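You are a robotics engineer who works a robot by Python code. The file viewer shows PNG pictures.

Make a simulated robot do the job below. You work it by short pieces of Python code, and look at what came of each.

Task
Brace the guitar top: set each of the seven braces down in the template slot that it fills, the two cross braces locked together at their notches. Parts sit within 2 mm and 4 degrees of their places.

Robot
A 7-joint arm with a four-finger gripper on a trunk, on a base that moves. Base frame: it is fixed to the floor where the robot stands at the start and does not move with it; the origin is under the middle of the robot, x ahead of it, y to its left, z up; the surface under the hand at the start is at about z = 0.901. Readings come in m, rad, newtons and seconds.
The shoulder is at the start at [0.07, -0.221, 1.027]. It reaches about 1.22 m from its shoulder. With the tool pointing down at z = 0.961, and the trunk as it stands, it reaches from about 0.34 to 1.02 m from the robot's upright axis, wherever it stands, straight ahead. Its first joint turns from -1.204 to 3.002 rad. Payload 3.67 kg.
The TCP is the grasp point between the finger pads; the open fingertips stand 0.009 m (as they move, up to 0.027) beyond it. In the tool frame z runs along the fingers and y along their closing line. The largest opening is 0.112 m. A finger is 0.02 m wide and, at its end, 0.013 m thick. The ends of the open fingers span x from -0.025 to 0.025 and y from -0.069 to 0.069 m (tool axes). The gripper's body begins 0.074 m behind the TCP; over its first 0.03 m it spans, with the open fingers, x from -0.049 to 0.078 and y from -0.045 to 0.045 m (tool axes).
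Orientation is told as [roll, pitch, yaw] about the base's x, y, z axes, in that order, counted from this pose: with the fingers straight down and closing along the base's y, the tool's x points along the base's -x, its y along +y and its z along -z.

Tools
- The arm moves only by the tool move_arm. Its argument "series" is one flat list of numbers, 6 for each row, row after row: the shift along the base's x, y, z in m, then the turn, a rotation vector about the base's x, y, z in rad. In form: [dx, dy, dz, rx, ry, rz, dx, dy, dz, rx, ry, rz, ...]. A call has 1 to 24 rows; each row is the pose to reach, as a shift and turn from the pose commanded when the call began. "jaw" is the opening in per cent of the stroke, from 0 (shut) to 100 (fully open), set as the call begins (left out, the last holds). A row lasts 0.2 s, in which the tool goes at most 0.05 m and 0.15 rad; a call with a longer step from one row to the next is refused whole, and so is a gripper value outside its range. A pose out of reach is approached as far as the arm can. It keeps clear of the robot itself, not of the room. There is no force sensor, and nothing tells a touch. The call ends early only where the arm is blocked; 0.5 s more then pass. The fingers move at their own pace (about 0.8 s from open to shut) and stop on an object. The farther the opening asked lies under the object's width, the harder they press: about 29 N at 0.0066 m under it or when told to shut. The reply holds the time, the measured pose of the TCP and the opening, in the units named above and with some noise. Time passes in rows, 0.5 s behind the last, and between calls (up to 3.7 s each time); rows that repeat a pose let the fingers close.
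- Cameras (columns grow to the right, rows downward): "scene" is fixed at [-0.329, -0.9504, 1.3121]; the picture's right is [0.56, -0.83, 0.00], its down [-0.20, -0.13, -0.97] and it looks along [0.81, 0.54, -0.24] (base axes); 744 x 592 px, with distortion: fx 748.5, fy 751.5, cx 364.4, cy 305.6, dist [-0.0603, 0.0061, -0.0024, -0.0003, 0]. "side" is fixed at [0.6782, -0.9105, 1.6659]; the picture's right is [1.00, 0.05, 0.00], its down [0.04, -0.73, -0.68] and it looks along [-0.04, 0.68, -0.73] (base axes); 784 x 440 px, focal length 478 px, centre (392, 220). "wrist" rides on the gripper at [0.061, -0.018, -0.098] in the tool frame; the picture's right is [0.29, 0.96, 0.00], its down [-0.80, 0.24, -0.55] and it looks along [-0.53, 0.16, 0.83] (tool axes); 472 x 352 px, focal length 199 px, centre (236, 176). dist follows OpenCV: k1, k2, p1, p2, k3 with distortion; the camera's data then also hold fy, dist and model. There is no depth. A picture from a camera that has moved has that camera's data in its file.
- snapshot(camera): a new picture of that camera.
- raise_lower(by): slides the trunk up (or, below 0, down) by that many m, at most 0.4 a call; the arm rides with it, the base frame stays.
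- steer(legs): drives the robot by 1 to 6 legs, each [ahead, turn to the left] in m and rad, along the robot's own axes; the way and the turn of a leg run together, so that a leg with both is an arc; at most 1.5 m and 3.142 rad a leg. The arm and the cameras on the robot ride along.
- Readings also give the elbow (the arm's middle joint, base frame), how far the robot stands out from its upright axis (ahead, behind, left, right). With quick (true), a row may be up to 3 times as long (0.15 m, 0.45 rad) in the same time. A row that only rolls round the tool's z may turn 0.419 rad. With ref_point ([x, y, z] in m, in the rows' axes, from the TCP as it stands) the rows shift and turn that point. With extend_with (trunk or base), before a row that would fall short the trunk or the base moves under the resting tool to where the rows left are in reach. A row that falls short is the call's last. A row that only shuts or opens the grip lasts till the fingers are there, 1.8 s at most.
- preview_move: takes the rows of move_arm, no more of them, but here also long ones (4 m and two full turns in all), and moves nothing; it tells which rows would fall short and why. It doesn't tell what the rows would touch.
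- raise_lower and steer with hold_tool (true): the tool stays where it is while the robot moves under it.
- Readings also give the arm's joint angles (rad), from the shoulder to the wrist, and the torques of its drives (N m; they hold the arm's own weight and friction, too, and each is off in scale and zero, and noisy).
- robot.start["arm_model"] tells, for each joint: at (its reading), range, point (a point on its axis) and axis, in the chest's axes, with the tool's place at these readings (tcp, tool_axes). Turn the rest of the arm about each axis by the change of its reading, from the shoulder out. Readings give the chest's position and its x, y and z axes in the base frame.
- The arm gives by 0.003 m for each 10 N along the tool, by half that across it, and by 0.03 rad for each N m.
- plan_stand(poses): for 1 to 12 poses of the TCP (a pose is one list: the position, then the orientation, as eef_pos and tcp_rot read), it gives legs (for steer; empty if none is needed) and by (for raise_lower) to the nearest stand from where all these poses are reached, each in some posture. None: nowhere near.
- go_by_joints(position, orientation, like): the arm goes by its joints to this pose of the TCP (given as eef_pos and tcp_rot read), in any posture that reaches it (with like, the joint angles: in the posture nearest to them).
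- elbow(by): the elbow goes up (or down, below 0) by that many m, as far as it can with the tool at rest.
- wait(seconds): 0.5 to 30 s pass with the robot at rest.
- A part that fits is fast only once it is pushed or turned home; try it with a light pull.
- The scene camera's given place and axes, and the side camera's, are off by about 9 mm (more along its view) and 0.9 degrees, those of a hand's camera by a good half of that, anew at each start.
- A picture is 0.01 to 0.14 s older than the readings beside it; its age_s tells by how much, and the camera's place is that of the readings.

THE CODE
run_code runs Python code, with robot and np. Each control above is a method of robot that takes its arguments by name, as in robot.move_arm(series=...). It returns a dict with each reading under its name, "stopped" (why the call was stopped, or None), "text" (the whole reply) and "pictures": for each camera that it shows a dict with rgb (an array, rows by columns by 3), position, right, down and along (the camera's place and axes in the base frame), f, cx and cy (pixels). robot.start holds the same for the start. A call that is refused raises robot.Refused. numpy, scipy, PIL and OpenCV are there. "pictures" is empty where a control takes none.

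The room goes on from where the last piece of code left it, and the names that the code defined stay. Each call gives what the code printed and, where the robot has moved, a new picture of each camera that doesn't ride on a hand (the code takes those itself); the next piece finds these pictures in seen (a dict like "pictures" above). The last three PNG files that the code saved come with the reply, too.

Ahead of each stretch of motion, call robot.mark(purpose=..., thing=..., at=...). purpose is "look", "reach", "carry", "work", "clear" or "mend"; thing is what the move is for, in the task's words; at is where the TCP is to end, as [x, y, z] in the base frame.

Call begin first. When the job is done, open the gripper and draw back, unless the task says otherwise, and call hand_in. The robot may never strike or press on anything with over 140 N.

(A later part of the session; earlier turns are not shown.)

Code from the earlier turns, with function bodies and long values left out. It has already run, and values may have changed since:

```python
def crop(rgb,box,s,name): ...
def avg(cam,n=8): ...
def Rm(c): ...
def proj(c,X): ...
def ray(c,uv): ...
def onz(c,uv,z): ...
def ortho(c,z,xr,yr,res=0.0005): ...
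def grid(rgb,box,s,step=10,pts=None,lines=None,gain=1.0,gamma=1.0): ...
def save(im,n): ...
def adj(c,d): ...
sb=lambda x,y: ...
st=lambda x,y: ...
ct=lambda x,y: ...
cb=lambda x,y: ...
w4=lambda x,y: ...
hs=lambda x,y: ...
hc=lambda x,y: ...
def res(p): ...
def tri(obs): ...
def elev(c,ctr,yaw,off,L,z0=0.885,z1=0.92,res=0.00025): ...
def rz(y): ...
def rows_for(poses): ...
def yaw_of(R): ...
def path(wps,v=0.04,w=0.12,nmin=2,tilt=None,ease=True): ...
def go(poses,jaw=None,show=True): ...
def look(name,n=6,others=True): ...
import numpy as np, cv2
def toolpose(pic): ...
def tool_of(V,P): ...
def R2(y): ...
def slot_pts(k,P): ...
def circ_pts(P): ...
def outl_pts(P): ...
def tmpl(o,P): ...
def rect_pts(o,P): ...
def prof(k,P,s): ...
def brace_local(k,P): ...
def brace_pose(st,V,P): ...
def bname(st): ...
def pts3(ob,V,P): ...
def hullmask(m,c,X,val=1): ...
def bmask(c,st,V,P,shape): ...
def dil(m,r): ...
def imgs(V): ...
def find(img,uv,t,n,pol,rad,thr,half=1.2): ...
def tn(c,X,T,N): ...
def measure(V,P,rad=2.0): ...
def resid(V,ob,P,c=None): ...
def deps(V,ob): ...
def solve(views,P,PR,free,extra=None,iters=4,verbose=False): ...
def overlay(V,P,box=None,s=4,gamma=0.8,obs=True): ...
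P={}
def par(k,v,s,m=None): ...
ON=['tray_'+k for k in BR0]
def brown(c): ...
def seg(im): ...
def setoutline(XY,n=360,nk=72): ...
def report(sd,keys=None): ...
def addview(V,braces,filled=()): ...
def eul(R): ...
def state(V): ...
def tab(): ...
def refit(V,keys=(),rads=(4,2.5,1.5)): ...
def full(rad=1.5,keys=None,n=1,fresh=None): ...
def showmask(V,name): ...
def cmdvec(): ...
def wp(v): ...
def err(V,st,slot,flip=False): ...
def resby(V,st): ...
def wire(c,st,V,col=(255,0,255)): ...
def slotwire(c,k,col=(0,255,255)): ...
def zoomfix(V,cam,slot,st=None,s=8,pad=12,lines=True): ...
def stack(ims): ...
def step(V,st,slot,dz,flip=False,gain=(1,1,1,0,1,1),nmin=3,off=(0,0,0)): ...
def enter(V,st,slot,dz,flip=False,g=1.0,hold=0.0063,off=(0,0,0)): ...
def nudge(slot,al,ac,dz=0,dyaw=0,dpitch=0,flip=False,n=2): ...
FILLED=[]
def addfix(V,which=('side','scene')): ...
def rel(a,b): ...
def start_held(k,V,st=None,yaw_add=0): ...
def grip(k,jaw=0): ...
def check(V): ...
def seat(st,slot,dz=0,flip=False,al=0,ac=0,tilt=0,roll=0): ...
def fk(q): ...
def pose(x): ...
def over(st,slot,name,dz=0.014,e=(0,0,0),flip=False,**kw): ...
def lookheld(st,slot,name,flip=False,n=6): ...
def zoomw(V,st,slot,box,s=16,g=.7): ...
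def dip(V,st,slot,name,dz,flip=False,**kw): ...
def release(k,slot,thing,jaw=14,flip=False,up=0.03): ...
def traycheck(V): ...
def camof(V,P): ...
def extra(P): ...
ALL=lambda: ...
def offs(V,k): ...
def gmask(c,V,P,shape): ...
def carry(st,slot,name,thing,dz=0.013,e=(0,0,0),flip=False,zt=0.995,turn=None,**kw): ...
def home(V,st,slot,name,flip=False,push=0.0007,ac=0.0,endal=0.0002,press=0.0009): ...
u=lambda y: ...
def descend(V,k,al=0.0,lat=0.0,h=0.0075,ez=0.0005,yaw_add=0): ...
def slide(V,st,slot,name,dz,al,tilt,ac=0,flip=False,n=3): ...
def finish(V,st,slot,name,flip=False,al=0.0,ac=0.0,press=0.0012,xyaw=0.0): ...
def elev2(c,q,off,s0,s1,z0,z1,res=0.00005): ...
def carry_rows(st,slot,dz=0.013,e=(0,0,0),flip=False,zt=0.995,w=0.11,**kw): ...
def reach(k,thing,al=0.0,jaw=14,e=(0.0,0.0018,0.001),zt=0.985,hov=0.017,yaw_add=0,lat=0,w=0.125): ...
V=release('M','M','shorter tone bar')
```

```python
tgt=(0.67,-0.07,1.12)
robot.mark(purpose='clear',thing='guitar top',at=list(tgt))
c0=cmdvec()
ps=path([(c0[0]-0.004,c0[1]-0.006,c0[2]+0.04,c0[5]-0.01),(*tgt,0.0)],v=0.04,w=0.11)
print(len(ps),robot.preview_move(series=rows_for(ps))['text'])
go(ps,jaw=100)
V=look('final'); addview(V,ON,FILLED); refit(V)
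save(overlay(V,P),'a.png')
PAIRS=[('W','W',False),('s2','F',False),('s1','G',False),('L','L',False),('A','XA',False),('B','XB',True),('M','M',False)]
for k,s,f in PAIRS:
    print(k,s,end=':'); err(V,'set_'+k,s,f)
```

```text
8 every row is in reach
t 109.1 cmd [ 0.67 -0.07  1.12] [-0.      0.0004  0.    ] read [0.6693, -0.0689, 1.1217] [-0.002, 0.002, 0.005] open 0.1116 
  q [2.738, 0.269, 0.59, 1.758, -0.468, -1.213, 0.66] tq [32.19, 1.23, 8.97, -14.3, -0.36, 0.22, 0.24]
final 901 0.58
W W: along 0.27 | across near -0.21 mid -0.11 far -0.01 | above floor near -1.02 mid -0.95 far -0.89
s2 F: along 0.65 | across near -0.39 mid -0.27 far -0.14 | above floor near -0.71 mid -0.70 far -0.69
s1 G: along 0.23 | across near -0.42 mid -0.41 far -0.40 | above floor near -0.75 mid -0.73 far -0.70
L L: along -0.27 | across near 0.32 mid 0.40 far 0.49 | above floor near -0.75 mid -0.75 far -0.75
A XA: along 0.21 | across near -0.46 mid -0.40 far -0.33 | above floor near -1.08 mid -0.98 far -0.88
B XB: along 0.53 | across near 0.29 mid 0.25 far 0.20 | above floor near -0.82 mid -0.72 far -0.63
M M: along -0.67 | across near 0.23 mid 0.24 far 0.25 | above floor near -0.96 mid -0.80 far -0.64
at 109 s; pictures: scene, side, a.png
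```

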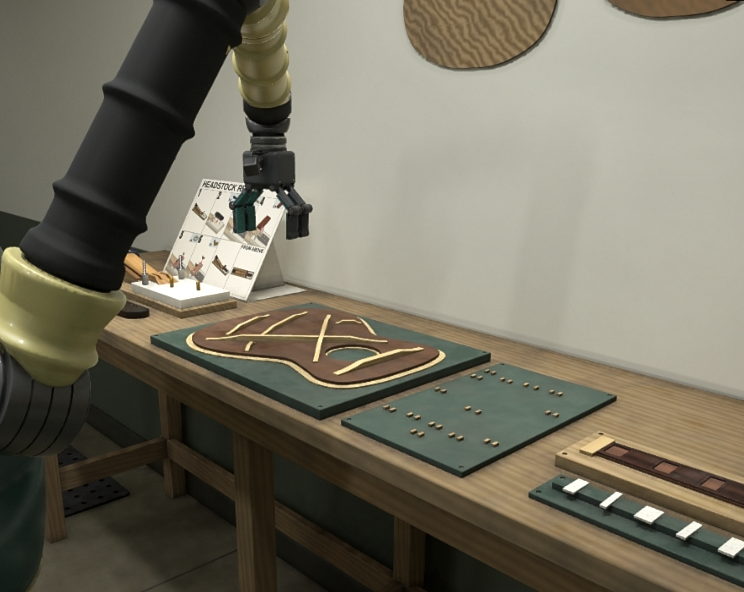

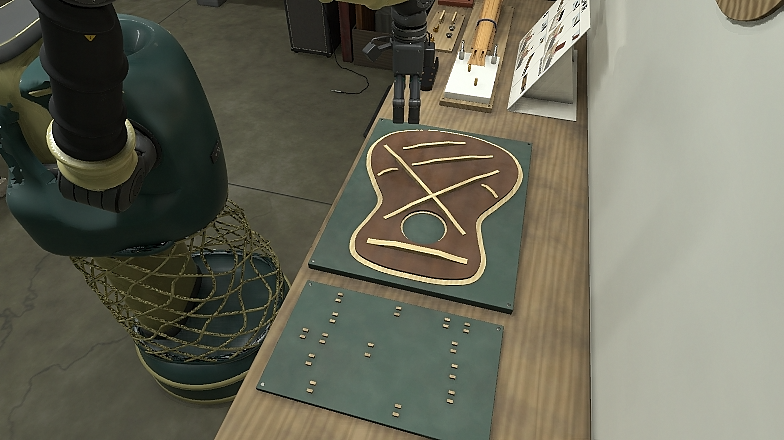

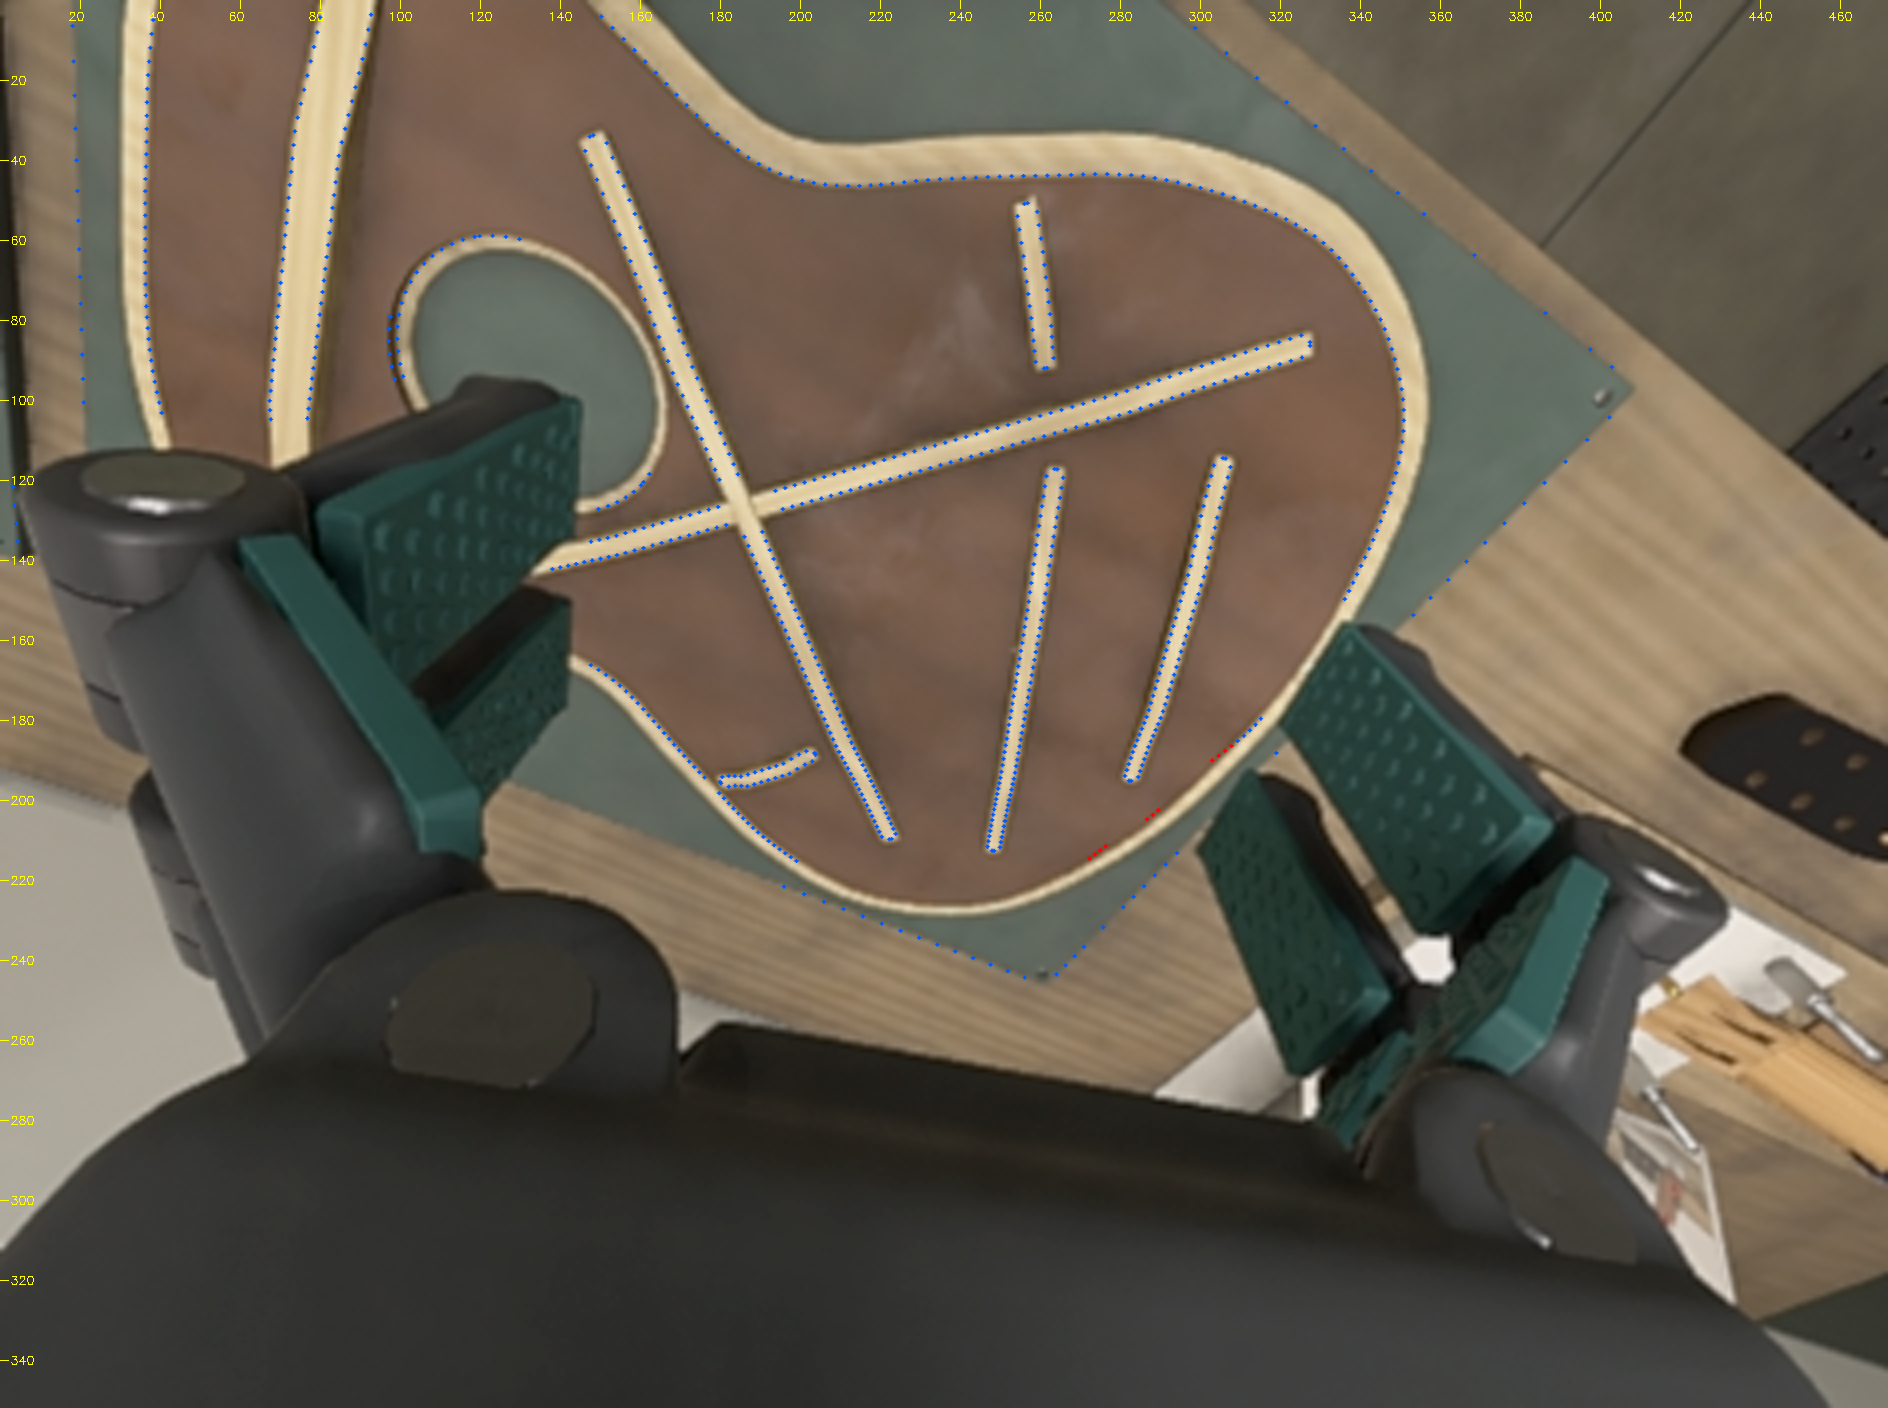

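```python
def allwire(cam,box,s):
    c=adj(V[cam],P['cam_'+cam]); ls=[]
    for k,sl,f in PAIRS: ls+=wire(c,'set_'+k,V)
    return stack([grid(V[cam]['rgb'],box,s,step=0,lines=ls,gamma=.8),grid(V[cam]['rgb'],box,s,step=0,gamma=.8)])
save(allwire('scene',(180,295,455,395),7),'a.png')
c=adj(V['side'],P['cam_side']); ls=[]
for k,sl,f in PAIRS: ls+=wire(c,'set_'+k,V)
box=(345,125,530,290)
save(np.hstack([grid(V['side']['rgb'],box,5,step=0,lines=ls,gamma=.8),grid(V['side']['rgb'],box,5,step=0,gamma=.8)]),'b.png')
save(np.hstack([robot.start['pictures']['side']['rgb'],V['side']['rgb']]),'c.png')
for k,s,f in PAIRS: print(k,'len,width',np.round(P['sh_'+k][:2]*1e3,1),'slot',np.round(P['slot_'+s][3:5]*1e3,1))
```

```text
W len,width [209.1  12.7] slot [210.1  14. ]
s2 len,width [52.   6.6] slot [53.1  7.8]
s1 len,width [52.1  6.7] slot [53.3  7.9]
L len,width [204.6   6.7] slot [205.8   7.8]
A len,width [343.2   7.7] slot [344.4   8.8]
B len,width [313.5   7.7] slot [314.5   8.8]
M len,width [161.1   6.7] slot [162.2   7.8]
at 109 s; pictures: a.png, b.png, c.png
```

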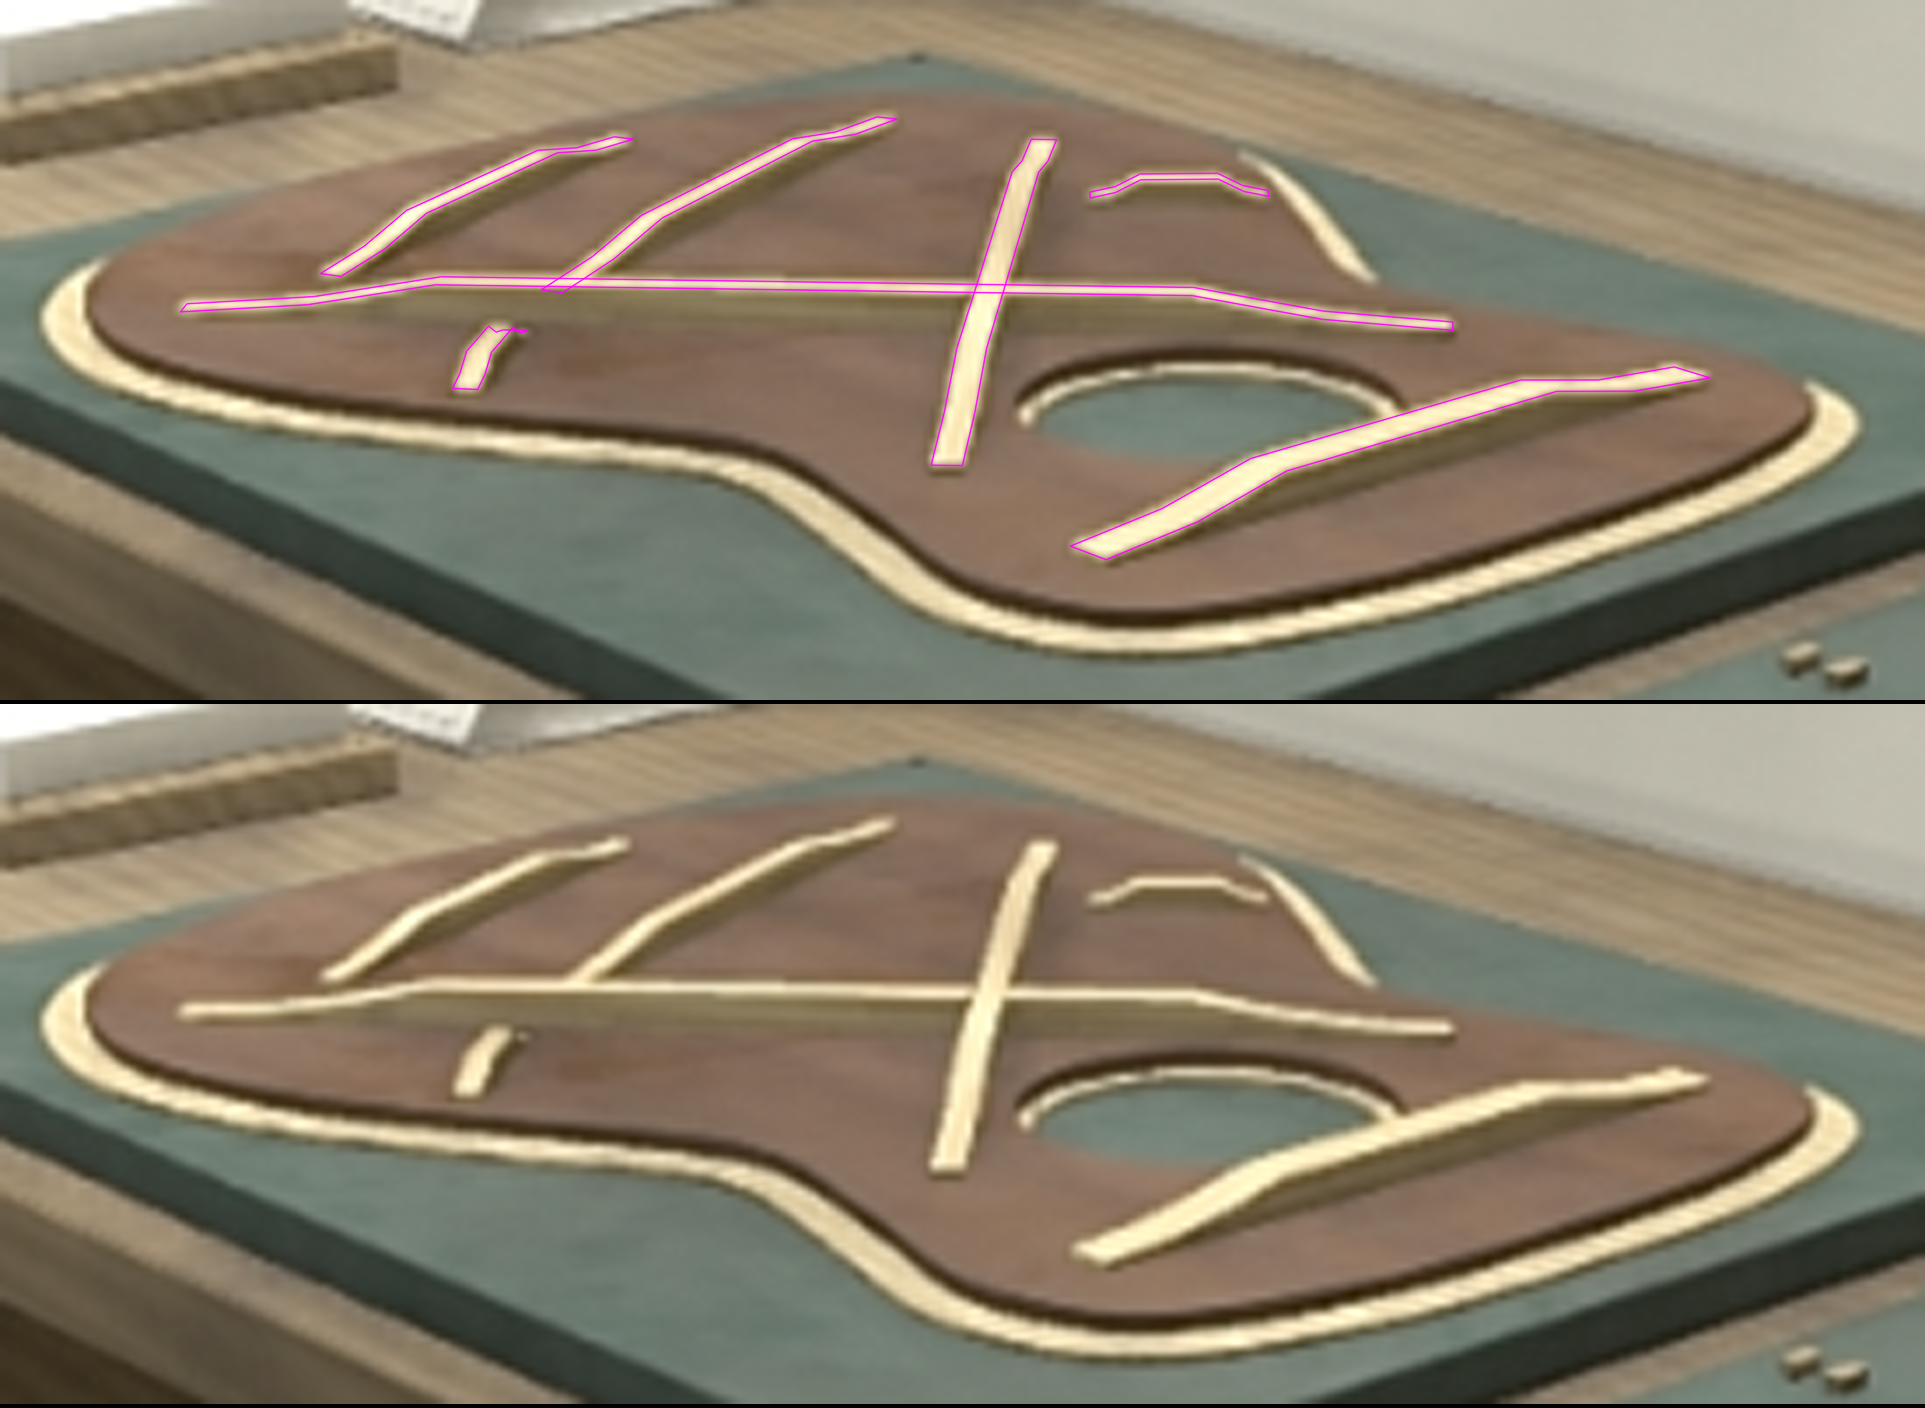

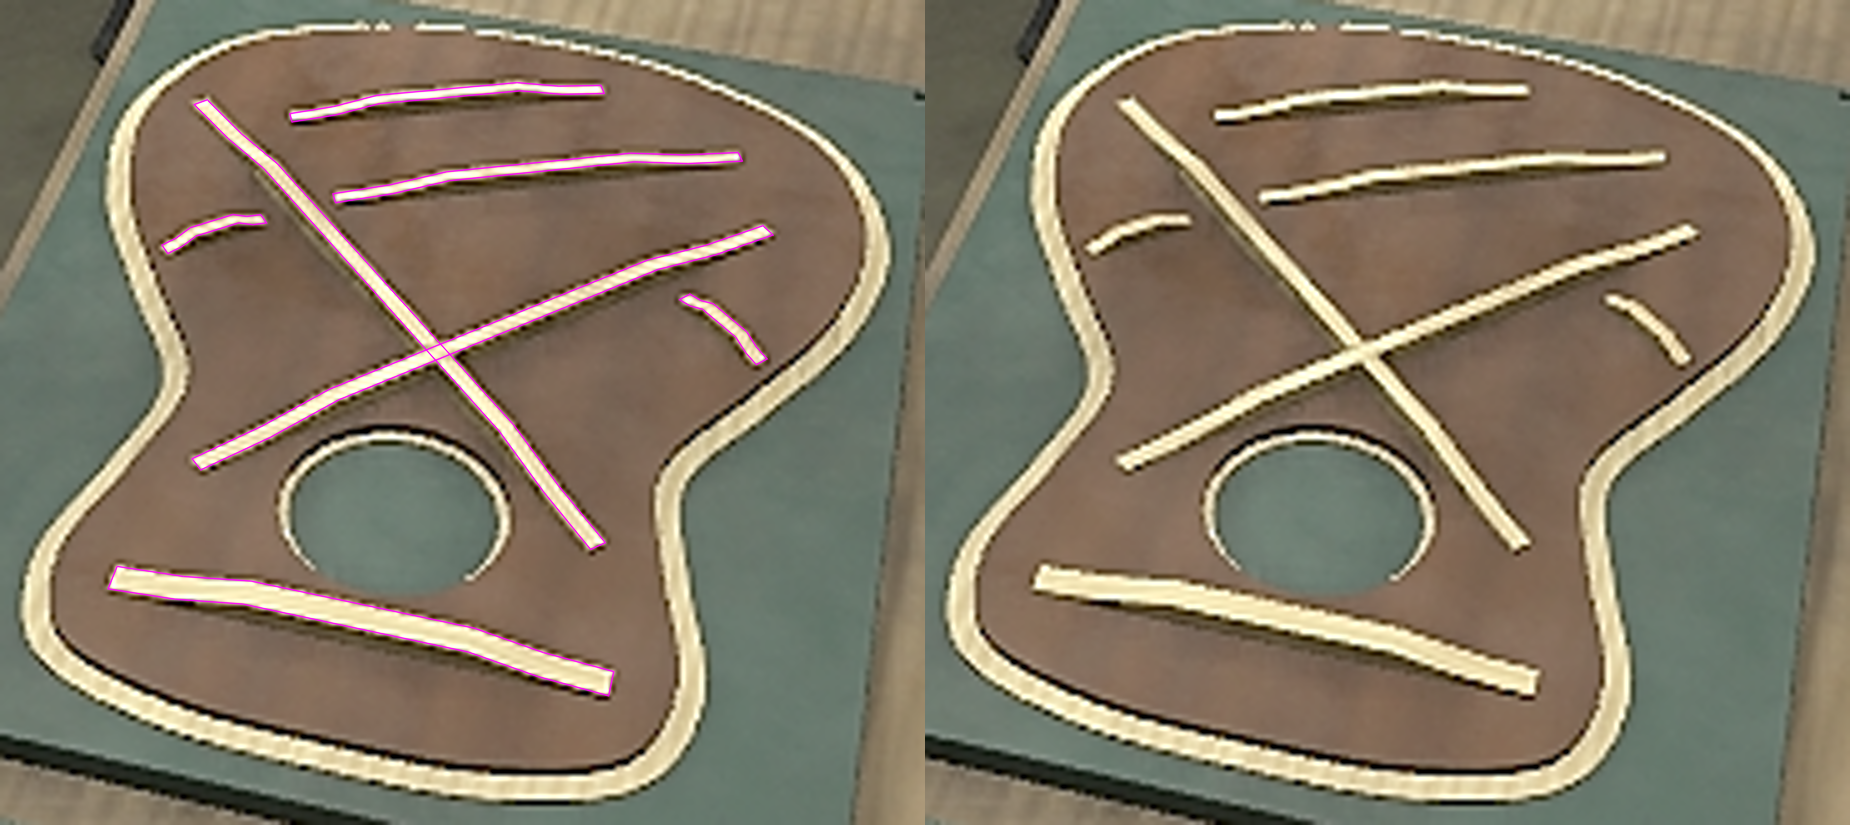

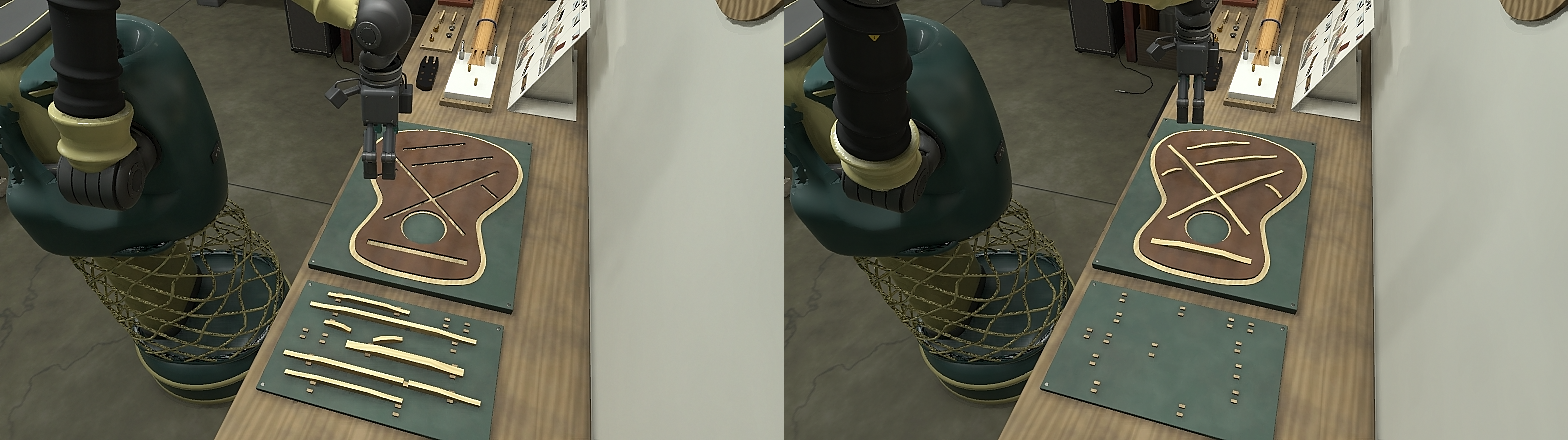

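Request:
hand_in()

```text
Handed in.
```

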